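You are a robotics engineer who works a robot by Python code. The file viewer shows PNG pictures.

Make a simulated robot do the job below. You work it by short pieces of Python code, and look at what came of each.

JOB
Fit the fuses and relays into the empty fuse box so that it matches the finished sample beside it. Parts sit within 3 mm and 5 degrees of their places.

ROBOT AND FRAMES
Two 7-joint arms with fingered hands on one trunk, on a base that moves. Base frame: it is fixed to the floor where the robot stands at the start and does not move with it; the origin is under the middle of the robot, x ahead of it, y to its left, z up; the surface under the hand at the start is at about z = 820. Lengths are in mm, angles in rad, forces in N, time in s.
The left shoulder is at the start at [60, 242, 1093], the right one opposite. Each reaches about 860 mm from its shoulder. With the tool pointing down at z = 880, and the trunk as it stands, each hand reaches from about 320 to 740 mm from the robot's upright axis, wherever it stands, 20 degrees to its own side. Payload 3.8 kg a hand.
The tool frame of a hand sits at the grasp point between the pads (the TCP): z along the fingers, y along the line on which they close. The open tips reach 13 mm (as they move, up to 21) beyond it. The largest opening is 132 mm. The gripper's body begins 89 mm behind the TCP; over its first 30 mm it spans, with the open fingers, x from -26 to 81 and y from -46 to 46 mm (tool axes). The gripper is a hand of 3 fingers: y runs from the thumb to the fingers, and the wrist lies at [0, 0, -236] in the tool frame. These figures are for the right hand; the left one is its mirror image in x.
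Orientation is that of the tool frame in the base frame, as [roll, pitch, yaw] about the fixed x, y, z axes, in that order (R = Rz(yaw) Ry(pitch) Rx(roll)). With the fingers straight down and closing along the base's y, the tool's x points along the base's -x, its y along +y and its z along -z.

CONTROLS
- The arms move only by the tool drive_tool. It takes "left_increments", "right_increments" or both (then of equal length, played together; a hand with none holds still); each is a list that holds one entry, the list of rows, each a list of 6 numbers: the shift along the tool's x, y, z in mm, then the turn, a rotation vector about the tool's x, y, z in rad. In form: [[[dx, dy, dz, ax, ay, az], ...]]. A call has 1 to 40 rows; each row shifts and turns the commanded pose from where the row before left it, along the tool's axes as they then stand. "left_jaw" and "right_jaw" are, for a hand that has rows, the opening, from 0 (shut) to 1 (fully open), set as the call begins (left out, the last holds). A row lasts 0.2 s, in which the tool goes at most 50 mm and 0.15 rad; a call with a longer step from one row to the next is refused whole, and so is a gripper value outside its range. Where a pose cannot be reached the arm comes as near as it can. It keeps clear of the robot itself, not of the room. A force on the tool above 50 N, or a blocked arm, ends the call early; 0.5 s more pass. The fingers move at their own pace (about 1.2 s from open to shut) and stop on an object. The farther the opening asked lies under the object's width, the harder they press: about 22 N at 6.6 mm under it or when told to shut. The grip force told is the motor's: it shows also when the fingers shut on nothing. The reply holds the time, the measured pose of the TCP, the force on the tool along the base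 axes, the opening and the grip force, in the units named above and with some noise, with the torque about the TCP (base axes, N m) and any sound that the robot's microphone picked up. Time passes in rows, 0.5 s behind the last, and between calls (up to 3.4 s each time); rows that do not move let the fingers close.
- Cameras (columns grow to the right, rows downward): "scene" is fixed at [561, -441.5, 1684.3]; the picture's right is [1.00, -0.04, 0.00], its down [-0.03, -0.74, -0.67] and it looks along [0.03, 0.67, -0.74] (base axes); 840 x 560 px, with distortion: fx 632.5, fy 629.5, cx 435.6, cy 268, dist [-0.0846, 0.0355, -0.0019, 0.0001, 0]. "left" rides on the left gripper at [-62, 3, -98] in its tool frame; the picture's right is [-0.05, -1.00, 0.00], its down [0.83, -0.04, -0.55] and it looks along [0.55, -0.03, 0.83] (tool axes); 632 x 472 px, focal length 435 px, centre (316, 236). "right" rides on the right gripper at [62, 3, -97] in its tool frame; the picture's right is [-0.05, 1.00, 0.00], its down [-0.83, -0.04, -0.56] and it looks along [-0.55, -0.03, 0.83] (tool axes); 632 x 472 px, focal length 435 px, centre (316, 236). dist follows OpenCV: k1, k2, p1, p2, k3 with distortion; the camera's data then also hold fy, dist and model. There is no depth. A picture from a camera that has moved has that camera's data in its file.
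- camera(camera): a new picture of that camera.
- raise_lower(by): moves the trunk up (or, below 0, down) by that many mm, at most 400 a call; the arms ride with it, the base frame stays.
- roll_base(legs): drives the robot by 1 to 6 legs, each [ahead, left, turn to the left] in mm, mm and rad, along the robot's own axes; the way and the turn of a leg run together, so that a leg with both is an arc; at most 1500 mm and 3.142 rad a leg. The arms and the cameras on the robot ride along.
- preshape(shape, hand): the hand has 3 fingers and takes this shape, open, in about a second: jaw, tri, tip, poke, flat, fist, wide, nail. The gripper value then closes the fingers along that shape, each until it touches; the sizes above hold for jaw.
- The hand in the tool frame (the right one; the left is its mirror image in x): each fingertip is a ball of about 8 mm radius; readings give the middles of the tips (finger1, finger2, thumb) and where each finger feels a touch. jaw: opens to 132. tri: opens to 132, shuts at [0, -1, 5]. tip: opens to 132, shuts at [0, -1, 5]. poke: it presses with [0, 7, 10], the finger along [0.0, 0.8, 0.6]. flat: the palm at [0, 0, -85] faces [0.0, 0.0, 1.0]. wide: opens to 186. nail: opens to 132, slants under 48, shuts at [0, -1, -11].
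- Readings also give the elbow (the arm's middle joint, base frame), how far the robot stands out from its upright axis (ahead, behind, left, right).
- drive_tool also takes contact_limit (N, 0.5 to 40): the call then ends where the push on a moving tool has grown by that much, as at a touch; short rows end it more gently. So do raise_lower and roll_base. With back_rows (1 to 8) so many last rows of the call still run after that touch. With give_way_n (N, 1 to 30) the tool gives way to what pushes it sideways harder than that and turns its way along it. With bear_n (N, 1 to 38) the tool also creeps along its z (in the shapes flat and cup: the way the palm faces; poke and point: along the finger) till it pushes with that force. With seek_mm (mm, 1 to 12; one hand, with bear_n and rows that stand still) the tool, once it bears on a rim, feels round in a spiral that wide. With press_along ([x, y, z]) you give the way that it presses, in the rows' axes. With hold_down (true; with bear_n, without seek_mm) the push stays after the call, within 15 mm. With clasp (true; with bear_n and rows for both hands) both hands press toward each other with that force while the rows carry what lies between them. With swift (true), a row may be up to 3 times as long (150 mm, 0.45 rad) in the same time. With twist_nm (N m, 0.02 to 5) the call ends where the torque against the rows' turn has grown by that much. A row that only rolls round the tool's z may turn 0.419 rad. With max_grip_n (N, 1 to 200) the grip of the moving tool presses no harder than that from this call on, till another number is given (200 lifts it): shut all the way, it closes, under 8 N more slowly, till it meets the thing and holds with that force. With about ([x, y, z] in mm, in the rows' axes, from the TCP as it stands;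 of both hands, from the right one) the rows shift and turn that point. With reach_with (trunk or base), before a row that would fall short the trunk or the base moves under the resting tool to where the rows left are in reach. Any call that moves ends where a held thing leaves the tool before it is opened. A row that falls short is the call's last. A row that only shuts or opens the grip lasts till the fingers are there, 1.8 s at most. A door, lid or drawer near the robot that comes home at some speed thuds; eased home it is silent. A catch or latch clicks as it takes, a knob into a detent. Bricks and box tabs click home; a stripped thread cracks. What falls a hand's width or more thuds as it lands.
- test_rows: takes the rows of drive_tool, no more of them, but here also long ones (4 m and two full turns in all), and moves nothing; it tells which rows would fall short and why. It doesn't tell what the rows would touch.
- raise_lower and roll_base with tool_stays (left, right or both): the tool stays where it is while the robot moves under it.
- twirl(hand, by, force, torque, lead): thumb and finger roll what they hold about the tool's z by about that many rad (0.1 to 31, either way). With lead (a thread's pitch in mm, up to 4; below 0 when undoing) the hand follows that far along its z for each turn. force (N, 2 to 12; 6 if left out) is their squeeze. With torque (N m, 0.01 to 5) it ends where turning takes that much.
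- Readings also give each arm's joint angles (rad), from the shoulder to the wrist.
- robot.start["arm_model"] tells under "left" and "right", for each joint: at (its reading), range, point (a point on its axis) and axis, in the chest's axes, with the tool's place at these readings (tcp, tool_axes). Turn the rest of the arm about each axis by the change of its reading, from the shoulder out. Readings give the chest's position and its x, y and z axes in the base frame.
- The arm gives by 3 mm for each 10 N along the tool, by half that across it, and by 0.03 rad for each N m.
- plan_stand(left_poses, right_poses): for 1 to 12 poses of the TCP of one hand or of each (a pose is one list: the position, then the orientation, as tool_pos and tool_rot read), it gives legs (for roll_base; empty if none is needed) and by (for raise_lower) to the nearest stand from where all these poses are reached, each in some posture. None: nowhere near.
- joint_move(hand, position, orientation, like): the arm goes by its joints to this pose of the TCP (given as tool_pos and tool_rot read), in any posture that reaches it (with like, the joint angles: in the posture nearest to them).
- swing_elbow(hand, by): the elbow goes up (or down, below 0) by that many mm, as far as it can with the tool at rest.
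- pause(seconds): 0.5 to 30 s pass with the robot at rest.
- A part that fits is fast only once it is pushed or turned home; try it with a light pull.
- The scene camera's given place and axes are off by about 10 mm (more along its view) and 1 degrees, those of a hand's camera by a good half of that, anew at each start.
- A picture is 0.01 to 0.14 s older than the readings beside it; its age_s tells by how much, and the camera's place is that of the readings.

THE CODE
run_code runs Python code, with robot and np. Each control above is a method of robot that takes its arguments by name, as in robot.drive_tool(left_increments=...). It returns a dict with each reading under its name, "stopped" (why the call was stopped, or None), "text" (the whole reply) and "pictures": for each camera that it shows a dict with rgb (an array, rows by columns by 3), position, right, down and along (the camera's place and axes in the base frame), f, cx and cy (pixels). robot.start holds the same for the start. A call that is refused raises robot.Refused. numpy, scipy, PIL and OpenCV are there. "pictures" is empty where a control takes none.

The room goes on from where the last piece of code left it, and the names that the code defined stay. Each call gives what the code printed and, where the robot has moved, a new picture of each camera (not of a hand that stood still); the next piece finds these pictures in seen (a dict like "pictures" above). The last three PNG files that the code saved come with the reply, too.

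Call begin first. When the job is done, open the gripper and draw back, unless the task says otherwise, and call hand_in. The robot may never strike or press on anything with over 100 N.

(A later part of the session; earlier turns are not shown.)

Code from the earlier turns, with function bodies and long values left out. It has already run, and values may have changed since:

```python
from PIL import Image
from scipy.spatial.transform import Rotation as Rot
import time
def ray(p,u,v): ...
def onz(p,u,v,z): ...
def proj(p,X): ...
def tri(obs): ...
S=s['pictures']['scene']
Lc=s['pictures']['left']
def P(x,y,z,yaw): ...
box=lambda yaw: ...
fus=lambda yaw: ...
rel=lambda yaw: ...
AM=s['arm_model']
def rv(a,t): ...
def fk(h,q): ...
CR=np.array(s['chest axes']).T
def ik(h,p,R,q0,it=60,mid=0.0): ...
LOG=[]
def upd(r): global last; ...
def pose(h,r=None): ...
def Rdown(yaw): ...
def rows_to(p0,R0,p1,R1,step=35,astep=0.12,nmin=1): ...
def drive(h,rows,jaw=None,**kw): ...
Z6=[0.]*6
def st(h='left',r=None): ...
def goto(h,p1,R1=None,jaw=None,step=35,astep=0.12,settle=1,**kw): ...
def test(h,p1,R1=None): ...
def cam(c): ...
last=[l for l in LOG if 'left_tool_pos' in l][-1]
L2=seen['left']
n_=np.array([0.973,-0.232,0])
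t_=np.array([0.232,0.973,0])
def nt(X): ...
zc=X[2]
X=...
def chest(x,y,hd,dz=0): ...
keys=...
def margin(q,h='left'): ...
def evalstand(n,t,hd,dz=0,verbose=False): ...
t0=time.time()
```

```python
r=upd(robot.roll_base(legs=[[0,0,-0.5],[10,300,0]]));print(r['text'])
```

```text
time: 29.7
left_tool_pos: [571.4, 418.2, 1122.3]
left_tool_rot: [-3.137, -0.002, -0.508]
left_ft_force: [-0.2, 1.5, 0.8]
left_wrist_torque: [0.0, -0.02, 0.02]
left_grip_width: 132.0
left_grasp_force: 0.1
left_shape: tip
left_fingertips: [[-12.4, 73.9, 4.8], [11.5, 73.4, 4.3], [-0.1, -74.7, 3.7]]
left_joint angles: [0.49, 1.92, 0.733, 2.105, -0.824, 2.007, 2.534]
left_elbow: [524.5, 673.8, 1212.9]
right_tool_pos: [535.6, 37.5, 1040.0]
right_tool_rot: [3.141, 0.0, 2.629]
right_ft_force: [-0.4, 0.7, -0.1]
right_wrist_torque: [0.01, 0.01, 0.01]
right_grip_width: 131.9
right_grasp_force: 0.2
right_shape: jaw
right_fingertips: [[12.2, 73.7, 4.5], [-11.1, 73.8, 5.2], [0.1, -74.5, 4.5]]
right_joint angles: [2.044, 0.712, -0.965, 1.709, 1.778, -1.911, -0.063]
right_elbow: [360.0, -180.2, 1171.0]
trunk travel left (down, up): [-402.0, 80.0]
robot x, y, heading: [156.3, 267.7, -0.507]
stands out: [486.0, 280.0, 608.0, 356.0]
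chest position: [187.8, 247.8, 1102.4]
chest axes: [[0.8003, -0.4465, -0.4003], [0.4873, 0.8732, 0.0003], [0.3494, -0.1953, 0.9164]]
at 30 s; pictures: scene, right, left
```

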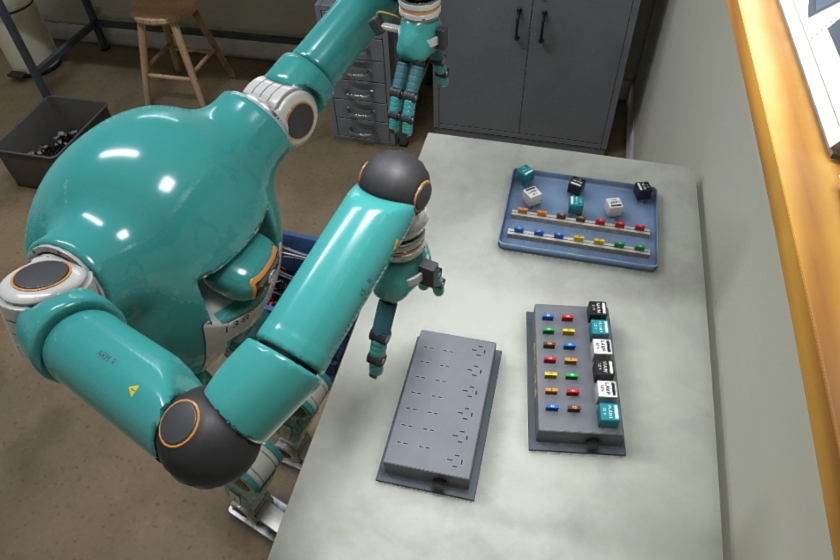

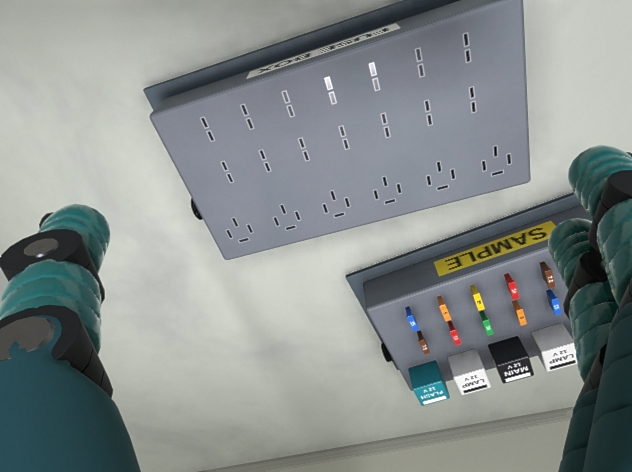

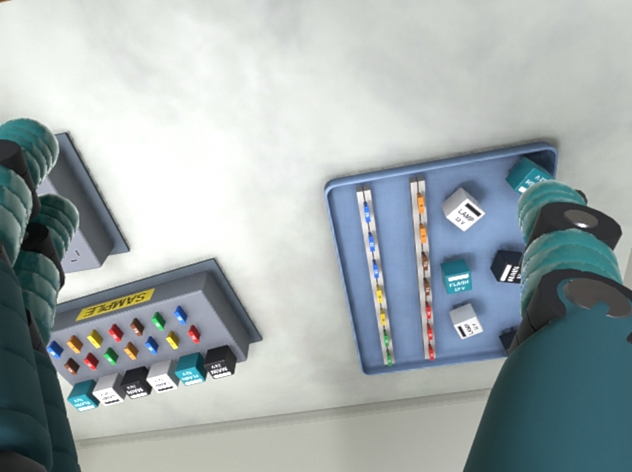

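```python
r=upd(robot.roll_base(legs=[[57,56,0]],contact_limit=10));print(r['text'])
```

```text
time: 32.2
left_tool_pos: [647.9, 438.6, 1122.9]
left_tool_rot: [-3.137, -0.002, -0.508]
left_ft_force: [0.0, 0.2, -0.4]
left_wrist_torque: [0.01, 0.04, -0.01]
left_grip_width: 132.0
left_grasp_force: 0.1
left_shape: tip
left_fingertips: [[-12.4, 73.9, 4.8], [11.5, 73.4, 4.3], [-0.1, -74.7, 3.7]]
left_joint angles: [0.49, 1.92, 0.733, 2.105, -0.824, 2.007, 2.534]
left_elbow: [601.3, 694.0, 1214.6]
right_tool_pos: [613.5, 57.9, 1040.2]
right_tool_rot: [-3.14, -0.001, 2.632]
right_ft_force: [-0.2, 1.5, -0.5]
right_wrist_torque: [0.01, 0.02, -0.02]
right_grip_width: 131.9
right_grasp_force: 0.1
right_shape: jaw
right_fingertips: [[12.2, 73.7, 4.5], [-11.1, 73.8, 5.2], [0.1, -74.5, 4.5]]
right_joint angles: [2.044, 0.712, -0.965, 1.709, 1.778, -1.911, -0.063]
right_elbow: [439.9, -161.2, 1171.7]
trunk travel left (down, up): [-402.0, 80.0]
robot x, y, heading: [235.2, 285.1, -0.508]
stands out: [486.0, 280.0, 609.0, 355.0]
chest position: [265.9, 267.5, 1103.0]
chest axes: [[0.8003, -0.4461, -0.4006], [0.4869, 0.8735, -0.0001], [0.35, -0.195, 0.9162]]
at 32 s; pictures: scene, right, left
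```

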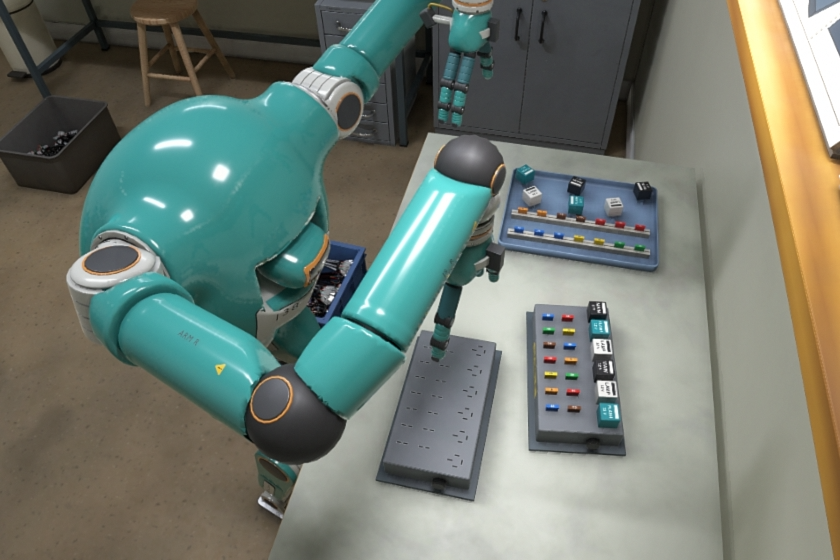

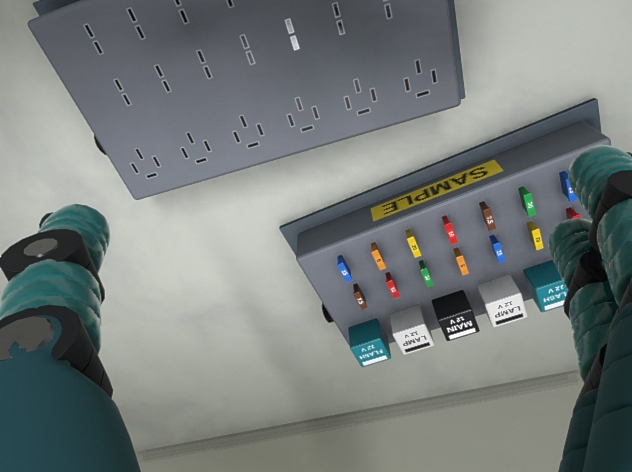

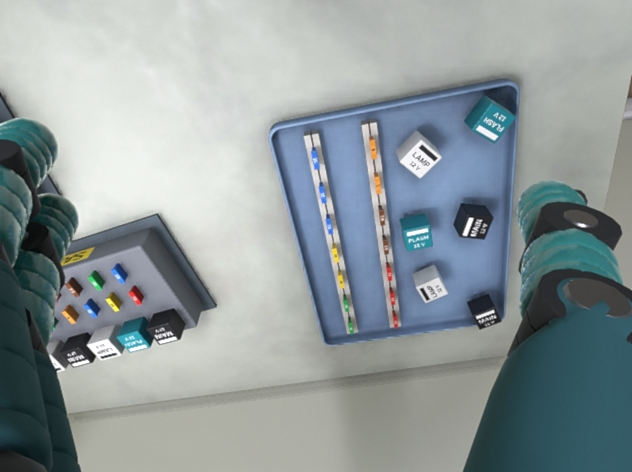

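```python
import pickle
PICS=[]
def snap(c,tag=''):
    p=cam(c);p=dict(p);p['cam']=c;p['tag']=tag
    if c!='scene':
        p['tp'],p['tR']=pose(c);p['q']=last[c+'_joint angles'];p['tips']=last[c+'_fingertips']
    p['id']=len(PICS);PICS.append(p);return p
def crop(p,x0,y0,x1,y1,k,name,rot=0):
    im=Image.fromarray(p['rgb']).crop((x0,y0,x1,y1));im=im.resize((int(im.width*k),int(im.height*k)),Image.BICUBIC)
    if rot:im=im.rotate(rot,expand=True)
    im.save(name)
snap('right','start');snap('left','start')
print(test('right',[700,95,960],Rdown(np.pi-0.1)))
r=goto('right',[700,95,960],Rdown(np.pi-0.1));st('right')
p=snap('right','sample');crop(p,0,0,632,472,2,'a.png',180)
```

```text
every row is in reach
right fingertips at the last pose, as now bent (base frame): [[695.0, 170.0, 955.0], [719.0, 168.0, 955.0], [692.0, 21.0, 956.0]]
t 33.6 right [700.0, 96.2, 960.5] [-3.141, 0.0, 3.043] F [-0.2, -0.4, 0.0] w 131.9 g 0.0 q [2.044, 0.483, -1.175, 1.368, 1.637, -1.721, -0.644]
at 34 s; pictures: scene, right, a.png
```

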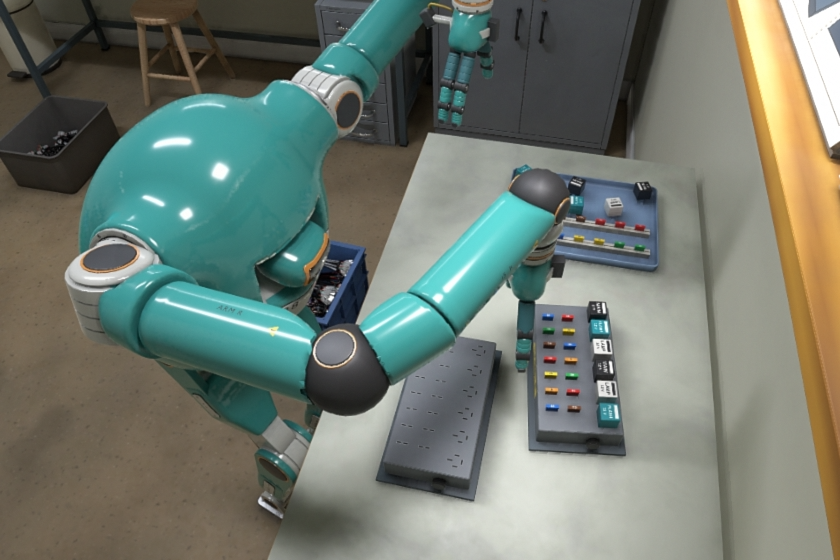

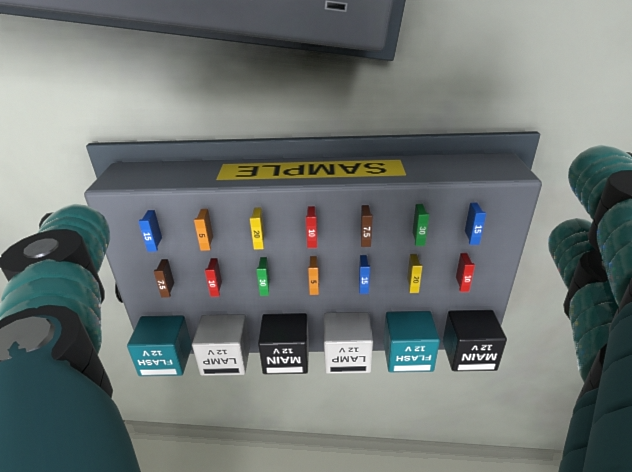

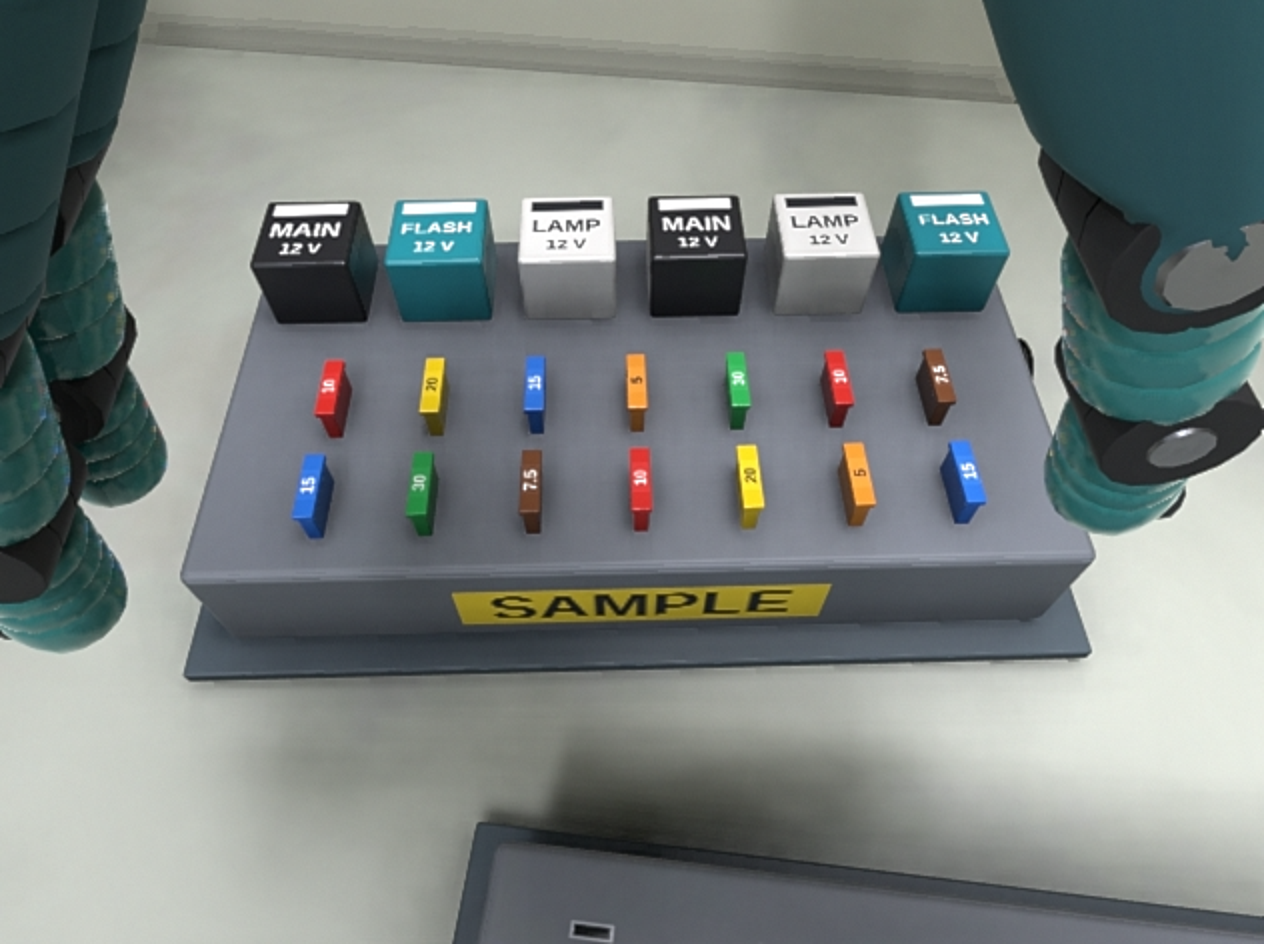

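```python
BC=np.array([585,30,860.])
def viewpose(h,target,hd,dist,tilt=0.0,roll=0):
    # camera looks along heading hd, tool tilted by tilt (positive: camera looks more horizontally)
    R=rv([0,0,1],hd)@rv([0,1,0],-tilt)@rv([1,0,0],roll)@Rdown(np.pi if h=='right' else 0)
    sg=1 if h=='right' else -1
    cpos=np.array([62*sg,3,-97.5]);al=np.array([-0.554*sg,-0.03,0.832])
    return np.array(target)-R@(cpos+al*dist),R
ims=[]
for hd,dist,tilt in [(-0.26,230,-0.1),(0.5,250,0.0),(1.3,250,0.0),(-0.9,250,-0.1)]:
    p1,R1=viewpose('right',BC,hd,dist,tilt);tx=test('right',p1,R1);print(p1,tx[:150])
    if tx.startswith('every'):
        goto('right',p1,R1,settle=3);st('right');p=snap('right','box');ims.append(p['rgb'])
def sheet(ims,name,cols=2):
    h,w=ims[0].shape[:2];rows=(len(ims)+cols-1)//cols;o=np.zeros((rows*h,cols*w,3),np.uint8)
    for i,im in enumerate(ims):o[i//cols*h:(i//cols+1)*h,i%cols*w:(i%cols+1)*w]=im
    Image.fromarray(o).save(name)
sheet(ims,'a.png')
```

```text
[532.15  48.09 959.92] every row is in reach
right fingertips at the last pose, as now bent (base frame): [[539.0, 122.0, 955.0], [562.0, 116.0, 953.0], [512.0, -25.0, 955.0
t 35.2 right [530.4, 47.7, 959.1] [3.134, -0.095, 2.886] F [0.2, 0.1, -0.1] w 131.9 g 0.0 q [1.936, 0.902, -1.1, 2.061, 1.855, -1.717, -0.197]  
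[515.71  -2.73 970.5 ] every row is in reach
right fingertips at the last pose, as now bent (base frame): [[471.0, 57.0, 966.0], [492.0, 68.0, 966.0], [552.0, -69.0, 967.0]]
t 37.3 right [515.6, -3.2, 969.8] [-3.135, -0.005, -2.646] F [-0.3, -0.5, 0.4] w 131.9 g 0.1 q [1.845, 1.051, -0.969, 2.168, 1.801, -1.778, -1.009]  
[560.2  -42.51 970.5 ] every row is in reach
right fingertips at the last pose, as now bent (base frame): [[487.0, -34.0, 967.0], [493.0, -11.0, 967.0], [633.0, -62.0, 967.0
t 39.4 right [562.1, -41.7, 970.5] [3.138, 0.004, -1.846] F [0.1, 0.0, -0.6] w 131.9 g 0.0 q [1.829, 1.049, -0.99, 1.967, 1.738, -1.785, -2.021]  
[548.07  83.78 977.59] every row is in reach
right fingertips at the last pose, as now bent (base frame): [[597.0, 139.0, 975.0], [612.0, 120.0, 972.0], [488.0, 37.0, 975.0]
t 43.9 right [547.4, 83.1, 978.6] [3.14, -0.097, 2.244] F [0.1, -0.2, -0.3] w 131.9 g 0.0 q [2.075, 0.859, -1.19, 2.009, 1.922, -1.602, 0.456]
at 44 s; pictures: scene, right, a.png
```

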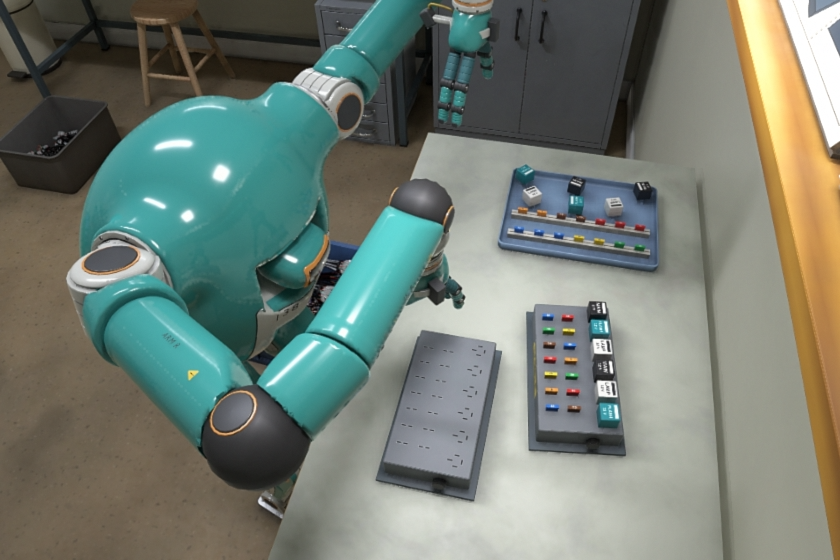

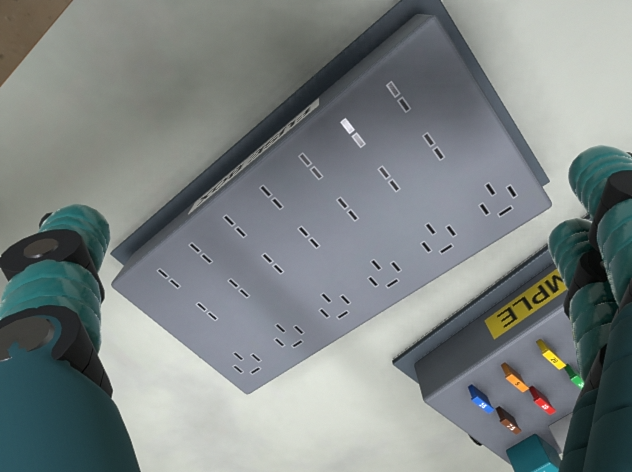

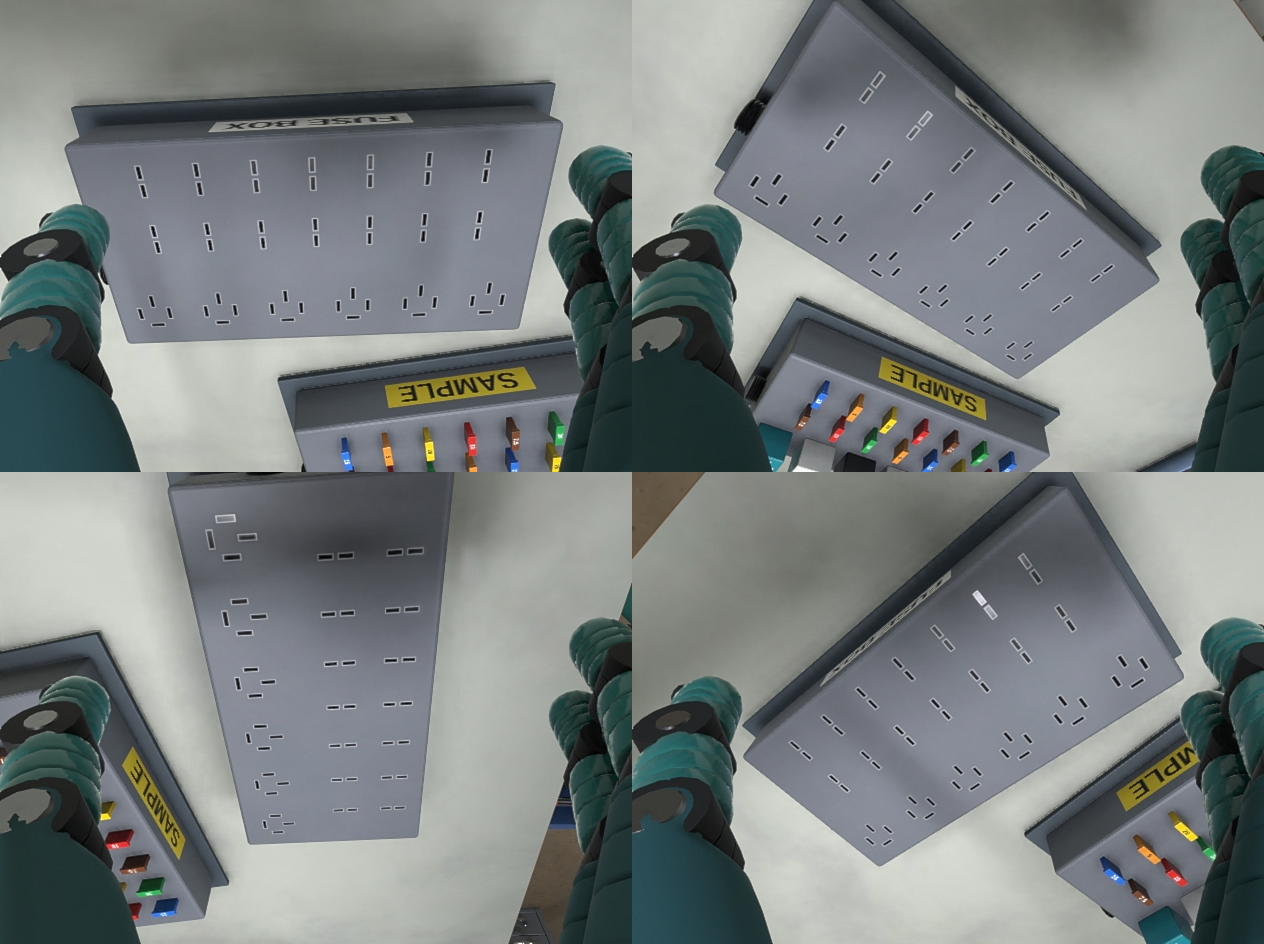

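```python
from scipy import ndimage as ndi
from scipy.optimize import least_squares
def gray(p):return p['rgb'].astype(float).mean(2)
def blobs(p):
    g=gray(p);bg=ndi.median_filter(g,21);d=(bg-g)/bg
    lab,n=ndi.label(d>0.3);out=[]
    for i,sl in enumerate(ndi.find_objects(lab)):
        m=lab[sl]==i+1
        if 8<=m.sum()<=150:
            w=d[sl]*m;yy,xx=np.mgrid[sl];out.append([(w*xx).sum()/w.sum(),(w*yy).sum()/w.sum()])
    return np.array(out)
pb=[p for p in PICS if p['tag']=='box']
B=blobs(pb[0]);ang=-0.27
W=np.array([onz(pb[0],u,v,862) for u,v in B]);L=(W-BC)@rv([0,0,1],ang)
k=(abs(L[:,0])<55)&(abs(L[:,1])<110)
o=np.lexsort((L[k,1],np.round(L[k,0]/5)));print(np.c_[L[k][o,:2],B[k][o]])
crop(pb[0],260,140,460,340,5,'a.png')
```

```text
[[ -42.53  -55.52  195.81  169.79]
 [ -42.56  -27.58  253.56  167.46]
 [ -43.21   56.29  428.71  159.29]
 [ -43.61   84.26  487.86  156.17]
 [ -42.31  -83.42  138.49  172.48]
 [ -32.89  -83.38  143.02  190.6 ]
 [ -32.98  -55.45  199.25  188.27]
 [ -33.2   -27.53  255.73  185.68]
 [ -33.2     0.44  312.63  183.48]
 [ -33.46   28.41  369.81  180.79]
 [ -33.91   56.35  427.28  177.7 ]
 [ -33.99   84.35  485.14  175.32]
 [ -10.38  -83.27  153.12  231.01]
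 [ -10.45  -55.34  206.75  228.91]
 [ -10.75  -27.38  260.61  226.41]
 [ -11.03    0.6   314.82  223.93]
 [ -11.14   28.5   369.2   221.74]
 [ -11.53   56.54  424.13  219.03]
 [ -11.58   84.52  479.18  216.91]
 [  -0.79  -83.21  157.18  247.09]
 [  -1.08  -55.27  209.7   244.71]
 [  -1.26  -27.31  262.56  242.49]
 [  -1.53    0.67  315.73  240.13]
 [  -1.6    28.6   369.07  238.08]
 [  -1.78   56.62  422.84  235.83]
 [  -2.02   84.59  476.8   233.48]
 [  33.87  -93.92  151.41  300.93]
 [  33.7   -56.    217.99  298.43]
 [  33.44  -18.07  284.97  295.76]
 [  33.16   19.85  352.37  293.07]
 [  32.88   57.86  420.38  290.34]
 [  32.63   95.86  488.78  287.65]
 [  42.34 -102.2   140.36  313.33]
 [  42.35  -85.51  169.15  312.39]
 [  42.19  -64.3   205.78  310.94]
 [  42.01  -47.61  234.68  309.71]
 [  41.97  -26.37  271.62  308.42]
 [  41.82   -9.62  300.82  307.23]
 [  41.6    11.61  337.94  305.68]
 [  41.54   28.25  367.13  304.61]
 [  41.56   49.63  404.75  303.38]
 [  41.3    66.29  434.17  302.02]
 [  41.17   87.56  471.85  300.58]
 [  41.05  104.29  501.58  299.4 ]
 [  50.82  -93.83  157.92  324.42]
 [  50.45  -56.1   222.03  321.79]
 [  50.31  -17.86  287.49  319.44]
 [  49.98   19.77  352.26  316.85]
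 [  49.78   58.17  418.77  314.37]
 [  49.45   95.74  484.27  311.76]]
at 44 s; pictures: a.png
```

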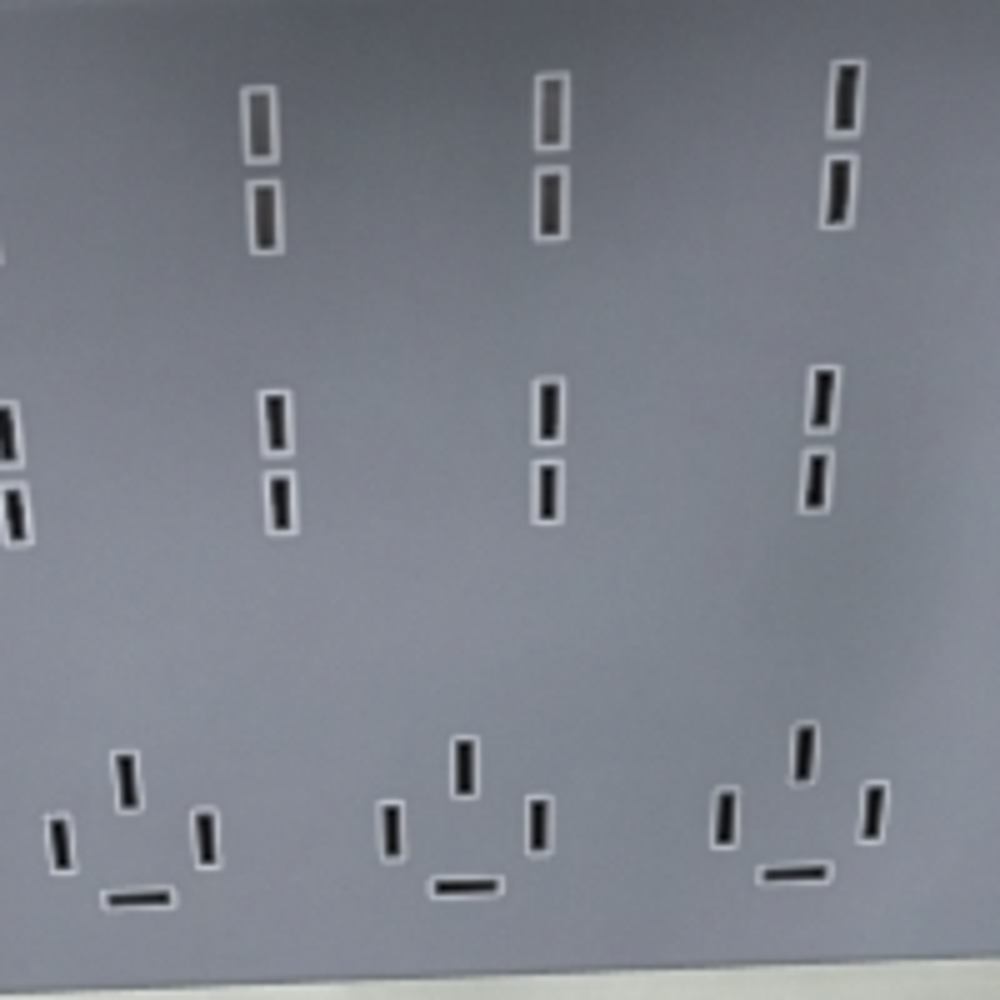

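```python
from scipy.special import erf
def slotmodel(dr=32,drel=48,db=4.7,dp=8.4):
    o=[]
    for a in (-6-dr,-6):
        for j in range(7):
            for e in (-db,db):o.append([a+e,84-28*j,0,0])
    for j in range(6):
        a=-6+drel;b=95-38*j
        o+=[[a-dp,b,0,1],[a,b+dp,0,1],[a,b-dp,0,1],[a+dp,b,0,2]]
    return np.array(o)
SM=slotmodel()
DIM={0:[3.3,0.9,4.1,1.7],1:[3.8,0.9,4.6,1.7],2:[0.9,3.8,1.7,4.6]}
def pnp(p,X,uv):
    # refine camera pose so that X projects to uv
    def mk(x):
        q=dict(p);Rm=Rot.from_rotvec(x[:3]).as_matrix()
        for k in('right','down','along'):q[k]=Rm@np.array(p[k])
        q['position']=np.array(p['position'])+x[3:];return q
    r=least_squares(lambda x:np.r_[(proj(mk(x),X)-uv).ravel(),x[:3]*3,x[3:]*0.01],np.zeros(6),loss='soft_l1',f_scale=0.4,x_scale=[.01]*3+[2]*3)
    return mk(r.x)
def boxw(L,bx):return np.atleast_2d(L)[:,:3]@rv([0,0,1],bx[3]).T+bx[:3]
def fitslot(p,g,Xc,typ,bx,dims=None,freedim=False):
    c=proj(p,Xc)[0];Rb=rv([0,0,1],bx[3])
    Jm=np.stack([proj(p,Xc+Rb[:,0])[0]-c,proj(p,Xc+Rb[:,1])[0]-c],1);Ji=np.linalg.inv(Jm)
    d=np.array(dims or DIM[typ]);ext=d[2:]+(np.array([0.7,1.5]) if typ==0 else 1.5)
    rad=int(np.abs(Jm).dot(ext).max()+2);x0,y0=int(round(c[0])),int(round(c[1]))
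    if x0-rad<0 or y0-rad<0 or x0+rad>=g.shape[1] or y0+rad>=g.shape[0]:return None
    yy,xx=np.mgrid[y0-rad:y0+rad+1,x0-rad:x0+rad+1];l=np.stack([xx.ravel()-c[0],yy.ravel()-c[1]],1)@Ji.T
    m=(np.abs(l)<ext).all(1);l=l[m];I=g[yy,xx].ravel()[m]
    sg=np.linalg.norm(Ji,axis=1)*0.6*1.414
    def bx_(l,h):return np.prod(0.5*(erf((l+h)/sg)-erf((l-h)/sg)),1)
    def res(x,ret=False):
        dd=d+(x[2:] if freedim else 0);ll=l-x[:2]
        A=np.stack([np.ones(len(l)),bx_(ll,dd[2:]),bx_(ll,dd[:2])],1);co=np.linalg.lstsq(A,I,rcond=None)[0]
        if ret:return co
        return A@co-I
    r=least_squares(res,np.zeros(6 if freedim else 2),method='lm',max_nfev=40)
    co=res(r.x,True);r2=1-np.var(r.fun)/np.var(I)
    return c+Jm@r.x[:2],r2,co,r.x
def findslots(p,bx,coarse=True,minr2=0.75,skip=()):
    X=boxw(SM,bx);q=p
    if coarse:
        B=blobs(p);uv=proj(p,X);best=None
        D=(B[None]-uv[:,None]).reshape(-1,2);D=D[np.linalg.norm(D,axis=1)<14]
        sc=[(np.exp(-np.sum((D-d)**2,1)/8)).sum() for d in D];sh=D[np.argmax(sc)]
        uv=uv+sh
        for thr in (3.5,3,2):
            dd=np.linalg.norm(B[None]-uv[:,None],axis=2);j=dd.argmin(1);k=dd.min(1)<thr
            q=pnp(p,X[k],B[j[k]]);uv=proj(q,X)
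    g=gray(p);idx=[];uvs=[]
    for i in range(len(SM)):
        if i in skip:continue
        f=fitslot(q,g,X[i],int(SM[i,3]),bx)
        if f and f[1]>minr2 and np.abs(f[3]).max()<1 and f[2][1]>10:idx.append(i);uvs.append(f[0])
    return np.array(idx),np.array(uvs),q
BX=np.array([585.,30.5,862,-0.2635])
for p in pb:
    p['idx'],p['uv'],q=findslots(p,BX);q=pnp(q,boxw(SM[p['idx']],BX),p['uv'])
    e=proj(q,boxw(SM[p['idx']],BX))-p['uv'];print(len(p['idx']),e.std(0),q['position']-p['position'])
p=pb[0];_,_,q=findslots(p,BX)
for i in (2,15,20,33,36,35,39):print(SM[i],fitslot(q,gray(p),boxw(SM[i],BX)[0],int(SM[i,3]),BX,freedim=True)[1:])
```

```text
52 [0.05 0.09] [0.09 0.1  0.35]
52 [0.06 0.06] [ 1.92 -2.69  1.1 ]
52 [0.08 0.08] [ 6.92 -1.88 -0.02]
52 [0.06 0.06] [-0.61  2.84  0.72]
[-42.7  56.    0.    0. ] (np.float64(0.9671213760792075), array([ 112.52,   97.11, -172.01]), array([-0.07, -0.02, -0.04,  0.08, -0.34, -0.18]))
[-1.3 84.   0.   0. ] (np.float64(0.9759475705031292), array([ 138.35,   89.39, -211.11]), array([-0.01,  0.04, -0.17, -0.04, -0.37, -0.13]))
[-10.7   0.    0.    0. ] (np.float64(0.9753625450016575), array([ 131.28,  102.26, -199.83]), array([-0.07, -0.03, -0.11,  0.03, -0.32, -0.16]))
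[42.  65.4  0.   1. ] (np.float64(0.9765420115095202), array([ 137.72,  139.15, -253.47]), array([-0.  , -0.01, -0.01,  0.1 , -0.32, -0.33]))
[33.6 19.   0.   1. ] (np.float64(0.9906649427148426), array([  136.64,  1187.92, -1303.03]), array([-0.08,  0.01,  0.14,  0.27, -0.6 , -0.47]))
[50.4 57.   0.   2. ] (np.float64(0.9799931041108535), array([ 136.2 ,  263.4 , -370.68]), array([-0.04,  0.04,  0.14,  0.05, -0.41, -0.53]))
[50.4 19.   0.   2. ] (np.float64(0.9810514366633536), array([ 136.13,  214.81, -330.78]), array([ 0.03,  0.02,  0.14, -0.  , -0.32, -0.52]))
at 44 s; pictures: none, as the robot has not moved
```

```python
def camR(p):
    R=np.stack([p['right'],p['down'],p['along']],1);U,_,Vt=np.linalg.svd(R);return U@Vt
def corr(p,x):
    q=dict(p);R=camR(p);R2=R@Rot.from_rotvec(x[:3]).as_matrix()
    q['right'],q['down'],q['along']=R2.T;q['position']=np.array(p['position'])+R@x[3:6];return q
def calib(ps,bx0):
    def res(x):
        return np.concatenate([(proj(corr(p,x[:6]),boxw(SM[p['idx']],x[6:]))-p['uv']).ravel() for p in ps]+[x[:3]*30,x[3:6]*0.05])
    r=least_squares(res,np.r_[np.zeros(6),bx0],x_scale=[.01]*3+[2]*6+[.01])
    for p in ps:
        e=proj(corr(p,r.x[:6]),boxw(SM[p['idx']],r.x[6:]))-p['uv'];print(p['id'],len(e),e.mean(0),e.std(0))
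    return r.x[:6],r.x[6:]
CC={}
CC['right'],BXr=calib(pb,BX);print(CC['right']*[1000,1000,1000,1,1,1],BXr,BXr[3])
# look at wall shelf
R1=rv([0,0,1],-0.35)@rv([0,1,0],-0.9)@Rdown(np.pi)
print(test('right',[560,-200,1060],R1))
```

```text
3 52 [ 0.07 -0.17] [0.13 0.1 ]
4 52 [-0.49 -0.58] [0.39 0.32]
5 52 [0.11 0.52] [0.21 0.34]
6 52 [0.33 0.22] [0.07 0.1 ]
[  2.11 -15.38  24.17  -0.01  -1.38  -4.74] [580.31  28.44 864.78  -0.29] -0.2904975835522009
every row is in reach
right fingertips at the last pose, as now bent (base frame): [[581.0, -129.0, 1047.0], [595.0, -134.0, 1066.0], [536.0, -271.0, 1057.0]]
at 44 s; pictures: scene
```

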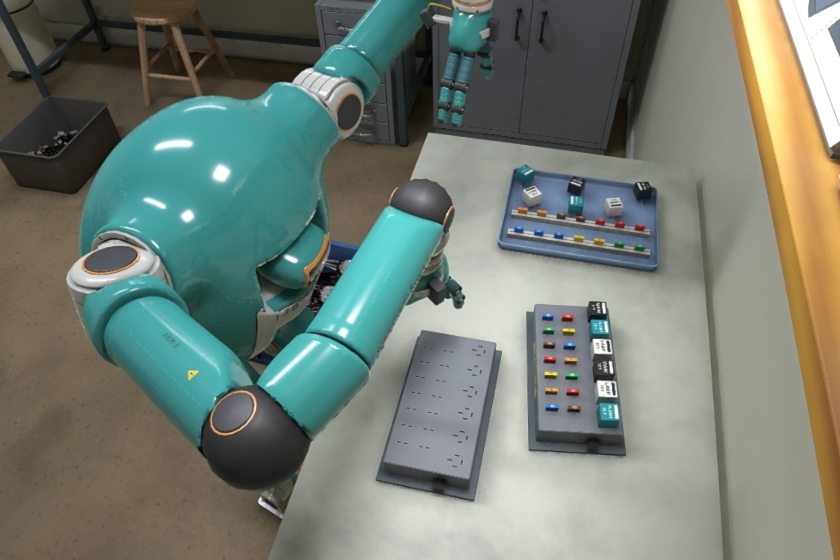

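```python
goto('right',[560,-200,1060],R1);st('right')
R1=rv([0,0,1],0.35)@rv([0,1,0],-1.0)@Rdown(np.pi)
tx=test('right',[580,-180,1080],R1);print(tx)
if tx.startswith('every'):goto('right',[580,-180,1080],R1);st('right')
psh=snap('right','shelf')
```

```text
t 46.5 right [556.8, -200.7, 1061.1] [-3.132, 0.897, 2.799] F [-0.4, 0.1, 0.5] w 131.9 g 0.0 q [1.768, 1.833, -1.063, 2.4, 1.178, -1.028, -0.478]  
every row is in reach
right fingertips at the last pose, as now bent (base frame): [[555.0, -110.0, 1066.0], [567.0, -106.0, 1087.0], [611.0, -249.0, 1076.0]]
t 48.2 right [582.1, -181.1, 1078.6] [3.133, 1.004, -2.801] F [-0.1, 0.3, 0.5] w 131.9 g 0.1 q [1.684, 1.883, -1.131, 2.073, 2.232, -0.588, -1.988]
at 48 s; pictures: scene, right
```

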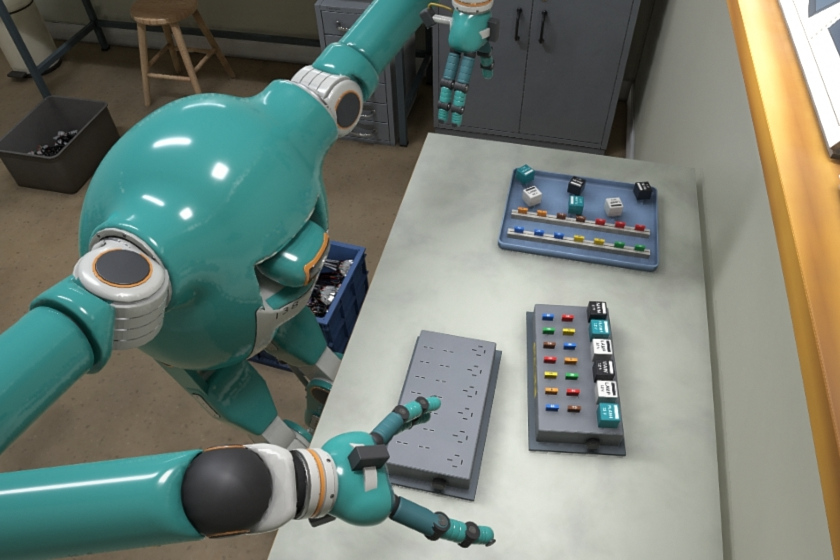

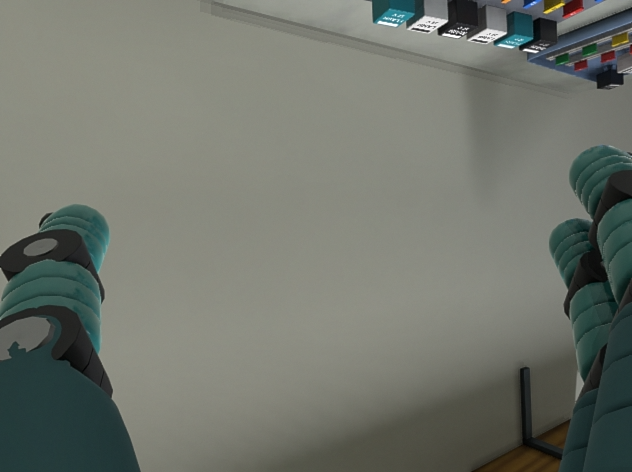

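```python
pc=corr(psh,CC['right'])
def onplane(p,u,v,nrm,d):
    o,r=ray(p,u,v);return o+r*(d-o@nrm)/(r@nrm)
print(nt(onz(pc,213,8,820)),nt(onz(pc,560,95,820)),nt(onz(pc,213,17,820)))
for uv in [(525,368),(525,445),(472,470)]:print(nt(onplane(pc,*uv,n_,985)))
for z in(1400,1450,1500):print(nt(onz(S,728,0,z)),nt(onz(S,840,520,z)))
nb=rv([0,0,1],BXr[3])[:,0];tb=rv([0,0,1],BXr[3])[:,1];print(nb,tb)
```

```text
[981.53  67.38 820.  ] [1056.19  884.87  820.  ] [1001.45   73.6   820.  ]
[ 985.    594.38 1352.73]
[ 985.    580.41 1486.94]
[ 985.    441.8  1483.19]
[ 825.11  383.01 1400.  ] [ 811.11 -164.6  1400.  ]
[ 794.01  262.99 1450.  ] [ 782.47 -188.32 1450.  ]
[ 762.91  142.97 1500.  ] [ 753.83 -212.03 1500.  ]
[ 0.96 -0.29  0.  ] [0.29 0.96 0.  ]
at 48 s; pictures: none, as the robot has not moved
```

```python
BX=BXr.copy()
tg=boxw(np.array([-15,0,8.]),BX)[0]
p1,R1=viewpose('right',tg,BX[3]+np.pi/2-0.15,300,0.62);print(p1,(p1-BX[:3])@rv([0,0,1],BX[3]))
pm=p1+[0,0,100]
tx=test('right',pm,R1);print(tx)
if tx.startswith('every'):
    goto('right',pm,R1);st('right');print(test('right',p1,R1))
```

```text
[ 486.66 -121.35  936.03] [ -46.81 -170.34   71.25]
every row is in reach
right fingertips at the last pose, as now bent (base frame): [[417.0, -94.0, 1025.0], [425.0, -76.0, 1039.0], [555.0, -149.0, 1033.0]]
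t 50.4 right [485.8, -120.9, 1034.9] [3.14, 0.617, -2.013] F [-0.1, 1.1, -0.9] w 131.9 g 0.0 q [1.847, 1.773, -1.192, 1.983, 2.405, -1.299, -2.588]  
every row is in reach
right fingertips at the last pose, as now bent (base frame): [[418.0, -94.0, 926.0], [426.0, -77.0, 940.0], [557.0, -149.0, 934.0]]
at 50 s; pictures: scene, right
```

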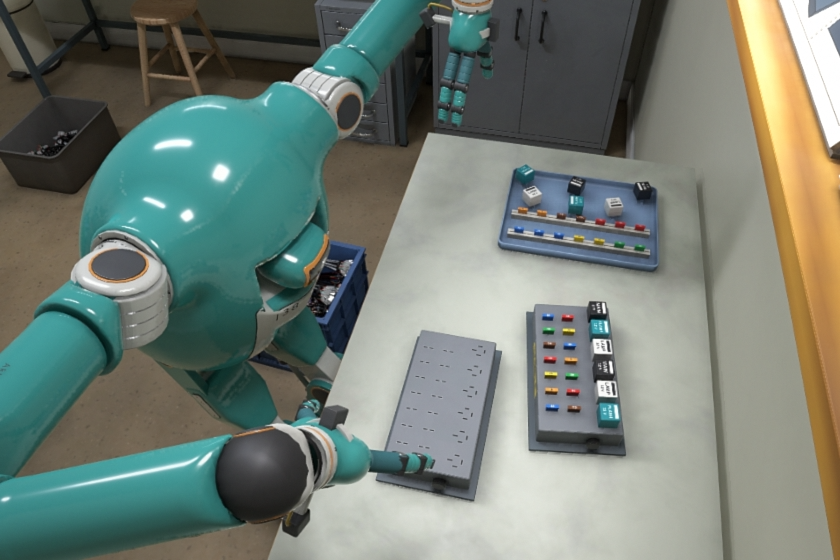

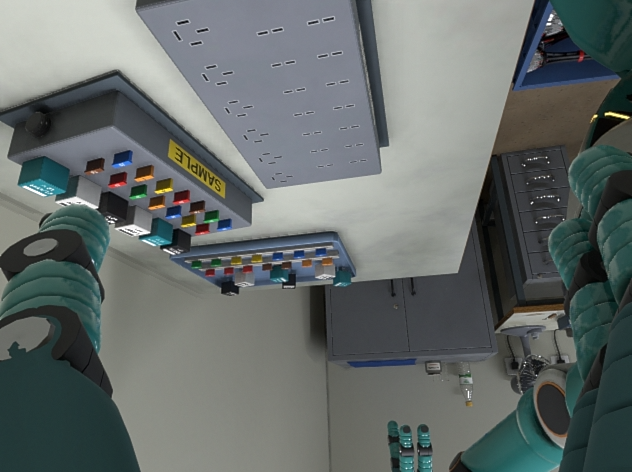

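```python
RSIDE=R1.copy();PSIDE=p1.copy()
PPARK=PSIDE-tb*110+[0,0,40]
print(test('right',PPARK,RSIDE));goto('right',PPARK,RSIDE);st('right')
YF=np.pi+BX[3]
goto('left',[700,400,1050]);st()
a=(-0.508-YF)%(2*np.pi);print(a)
drive('left',[[0,0,0,0,0,a/9]]*9+[Z6]);st()
p1,R1=viewpose('left',BX[:3],YF,230,-0.0);print(p1,test('left',p1,R1))
```

```text
every row is in reach
right fingertips at the last pose, as now bent (base frame): [[386.0, -200.0, 966.0], [395.0, -182.0, 980.0], [525.0, -255.0, 974.0]]
t 51.7 right [455.9, -225.2, 977.3] [3.139, 0.625, -2.012] F [0.3, 0.4, 0.0] w 131.9 g 0.1 q [1.651, 1.831, -1.258, 1.735, 2.44, -1.36, -2.995]  
t 52.9 left [697.6, 400.6, 1049.8] [-3.137, 0.0, -0.508] F [-0.1, -0.8, 0.6] w 132.0 g 0.0 q [0.302, 2.044, 0.55, 2.108, -0.981, 1.663, 2.381]  
2.924090237141994
t 55.1 left [698.8, 397.9, 1049.6] [-3.141, 0.005, 2.848] F [0.0, 0.2, -0.1] w 132.0 g 0.1 q [0.229, 2.033, 0.63, 2.103, -0.991, 1.672, -0.539]  
[644.1   13.44 958.64] left hand would fall short: row 5, 6, 7, 8, 9 (row 5: joint 2 at its end (1 is at the shoulder); short by 27.0 mm and 0.0 rad; another posture of the arm reaches the last pose; with reach_with the robot looks for a place from which the rows are in reach)
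left fingertips at the last pose, as now bent (base frame): [[679.0, 83.0, 952.0], [656.0, 90.0, 952.0], [625.0, -57.0, 953.0]]
at 55 s; pictures: scene, right, left
```

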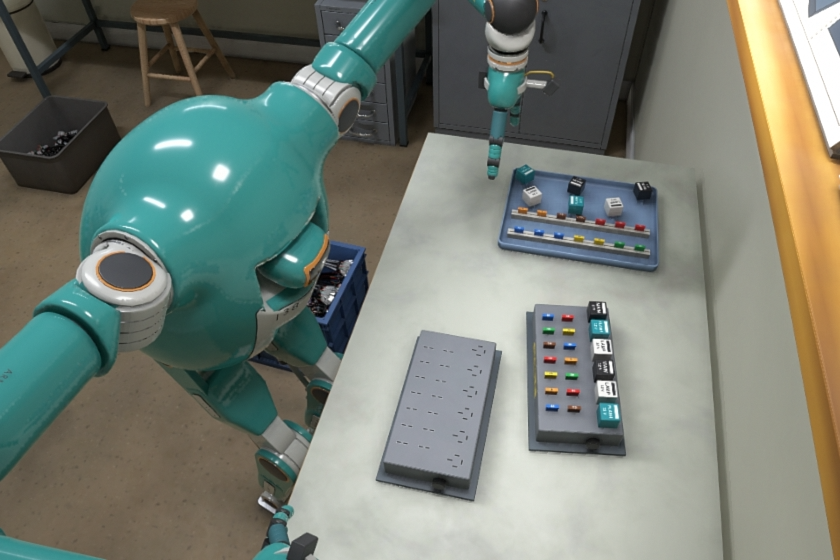

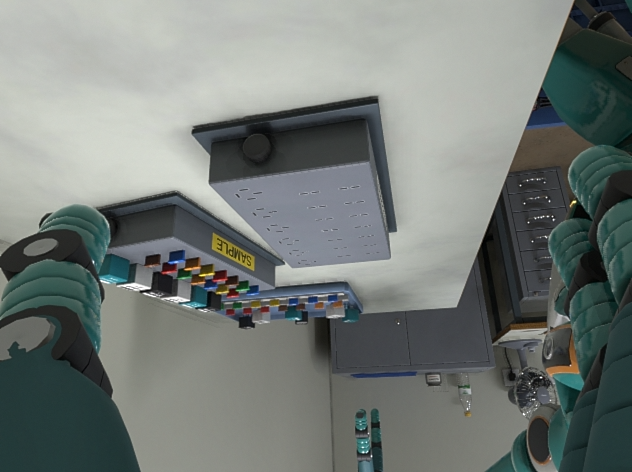

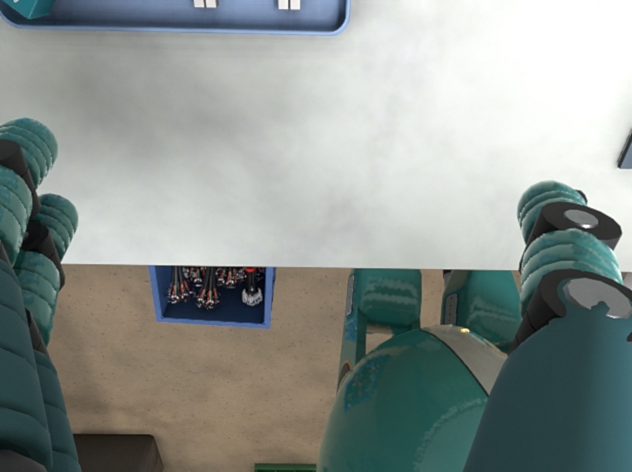

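```python
def path_rows(h,wps,step=45,astep=0.14,start=None):
    p0,R0=start or pose(h);rows=[]
    for p1,R1 in wps:
        p1=np.array(p1,float);R1=R0 if R1 is None else R1
        rows+=rows_to(p0,R0,p1,R1,step,astep);p0,R0=p1,R1
    return rows
def testp(h,wps):return robot.test_rows(**{h+'_increments':[path_rows(h,wps)]})['text']
RF=Rdown(YF)
for via in ([800,350,960],[880,330,960],[950,350,960]):
    print(via,testp('left',[(via,RF),([750,150,960],RF),(p1,RF),([540,-40,900],RF)])[:260])
def chestnow(r=None):
    r=r or last;return np.array(r['chest position']),np.array(r['chest axes']).T
def ikw(h,p,R,q0,mid=0.3):
    cp,cr=chestnow();q,e,a=ik(h,cr.T@(np.array(p,float)-cp),cr.T@R,q0,it=60,mid=mid);return q,e,a,cp+cr@fk(h,q)[2][3]
print(last['left_elbow'],chestnow()[0])
for p in ([750,413,900],[965,358,900],[800,250,950],[644,13,958],[560,110,880],[530,-40,880]):
    print(p,*ikw('left',p,RF,[1.5,1.3,-1,1.6,-1.4,1.5,-0.3]))
```

```text
[800, 350, 960] left hand would fall short: row 8, 9, 10, 11, 12, 13, 14, 15, 16 (row 8: joint 2 at its end (1 is at the shoulder); short by 33.0 mm and 0.0 rad; another posture of the arm reaches the last pose; with reach_with the robot looks for a place from which the rows 
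[880, 330, 960] left hand would fall short: row 8, 9, 10, 11, 12, 13, 14, 15, 16, 17 (row 8: joint 2 at its end (1 is at the shoulder); short by 20.0 mm and 0.0 rad; another posture of the arm reaches the last pose; with reach_with the robot looks for a place from which the r
[950, 350, 960] left hand would fall short: row 10, 11, 12, 13, 14, 15, 16, 17, 18, 20, 21 (row 10: joint 2 at its end (1 is at the shoulder); short by 9.0 mm and 0.0 rad; another posture of the arm reaches the last pose; with reach_with the robot looks for a place from which
[603.9, 677.1, 1242.7] [ 265.3  268.5 1101.7]
[750, 413, 900] [ 1.37  1.84 -0.96  2.19 -1.38  1.4  -0.6 ] 2.1008348876216375e-09 8.080580873599504e-12 [ 632.79  684.54 1180.76]
[965, 358, 900] [ 1.84  1.3  -1.43  1.14 -1.38  1.5  -1.11] 4.640449630665062e-06 1.410192106569295e-08 [ 728.55  540.58 1150.62]
[800, 250, 950] [ 2.03  1.33 -1.44  1.78 -1.32  1.53 -0.46] 2.083578884490199e-06 6.826715448475218e-09 [ 720.95  538.37 1191.99]
[644, 13, 958] [ 2.24  0.61 -1.5   1.48 -1.25  1.48 -0.03] 1.5375238759812354e-06 5.84618922829233e-09 [ 693.4   307.48 1211.11]
[560, 110, 880] [ 2.09  0.75 -1.49  2.07 -1.45  1.36  0.4 ] 1.4364984382799789e-06 5.53661180688893e-09 [ 722.68  354.27 1173.91]
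[530, -40, 880] [ 2.18  0.31 -1.5   1.46 -1.37  1.39  0.23] 2.0193664872614894e-06 8.071388829188525e-09 [ 650.64  229.37 1164.65]
at 55 s; pictures: scene
```

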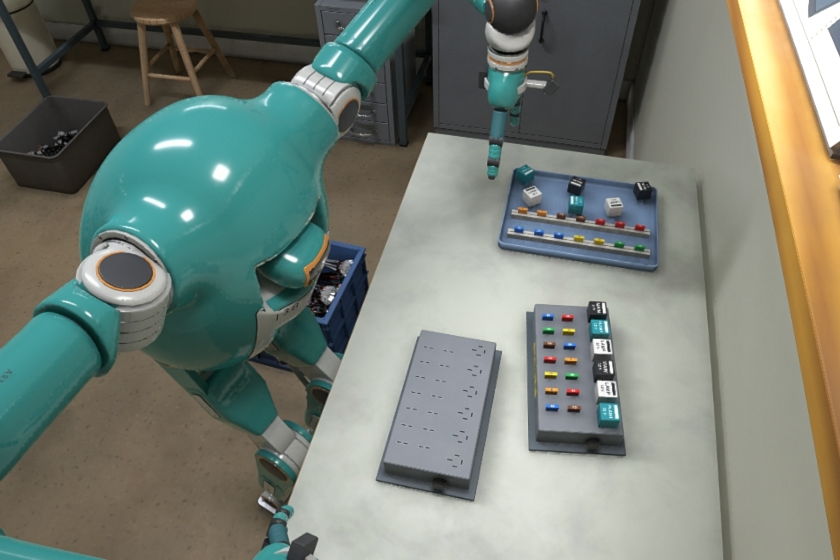

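```python
q,e,a,el=ikw('left',[760,330,1030],RF,[2.0,1.4,-1.4,1.8,-1.3,1.5,-0.5]);print(q,e,el)
r=upd(robot.joint_move(hand='left',position=[760,330,1030],orientation=[np.pi,0,YF],like=[float(x) for x in q]));st()
print(testp('left',[(p1,RF),([540,-40,900],RF),([560,110,880],RF),([750,413,900],RF),([980,412,860],RF),([775,574,900],RF)]))
```

```text
[ 2.16  1.6  -1.38  1.97 -1.18  1.69 -0.48] 7.624961968225142e-09 [ 677.95  613.77 1219.74]
t 59.4 left [760.0, 329.1, 1030.8] [-3.141, -0.002, 2.852] F [-0.6, 1.0, 0.3] w 132.0 g 0.0 q [2.093, 1.592, -1.292, 1.969, -1.189, 1.714, -0.469]  
every row is in reach
left fingertips at the last pose, as now bent (base frame): [[808.0, 643.0, 894.0], [785.0, 650.0, 894.0], [754.0, 503.0, 895.0]]
at 59 s; pictures: scene, left
```

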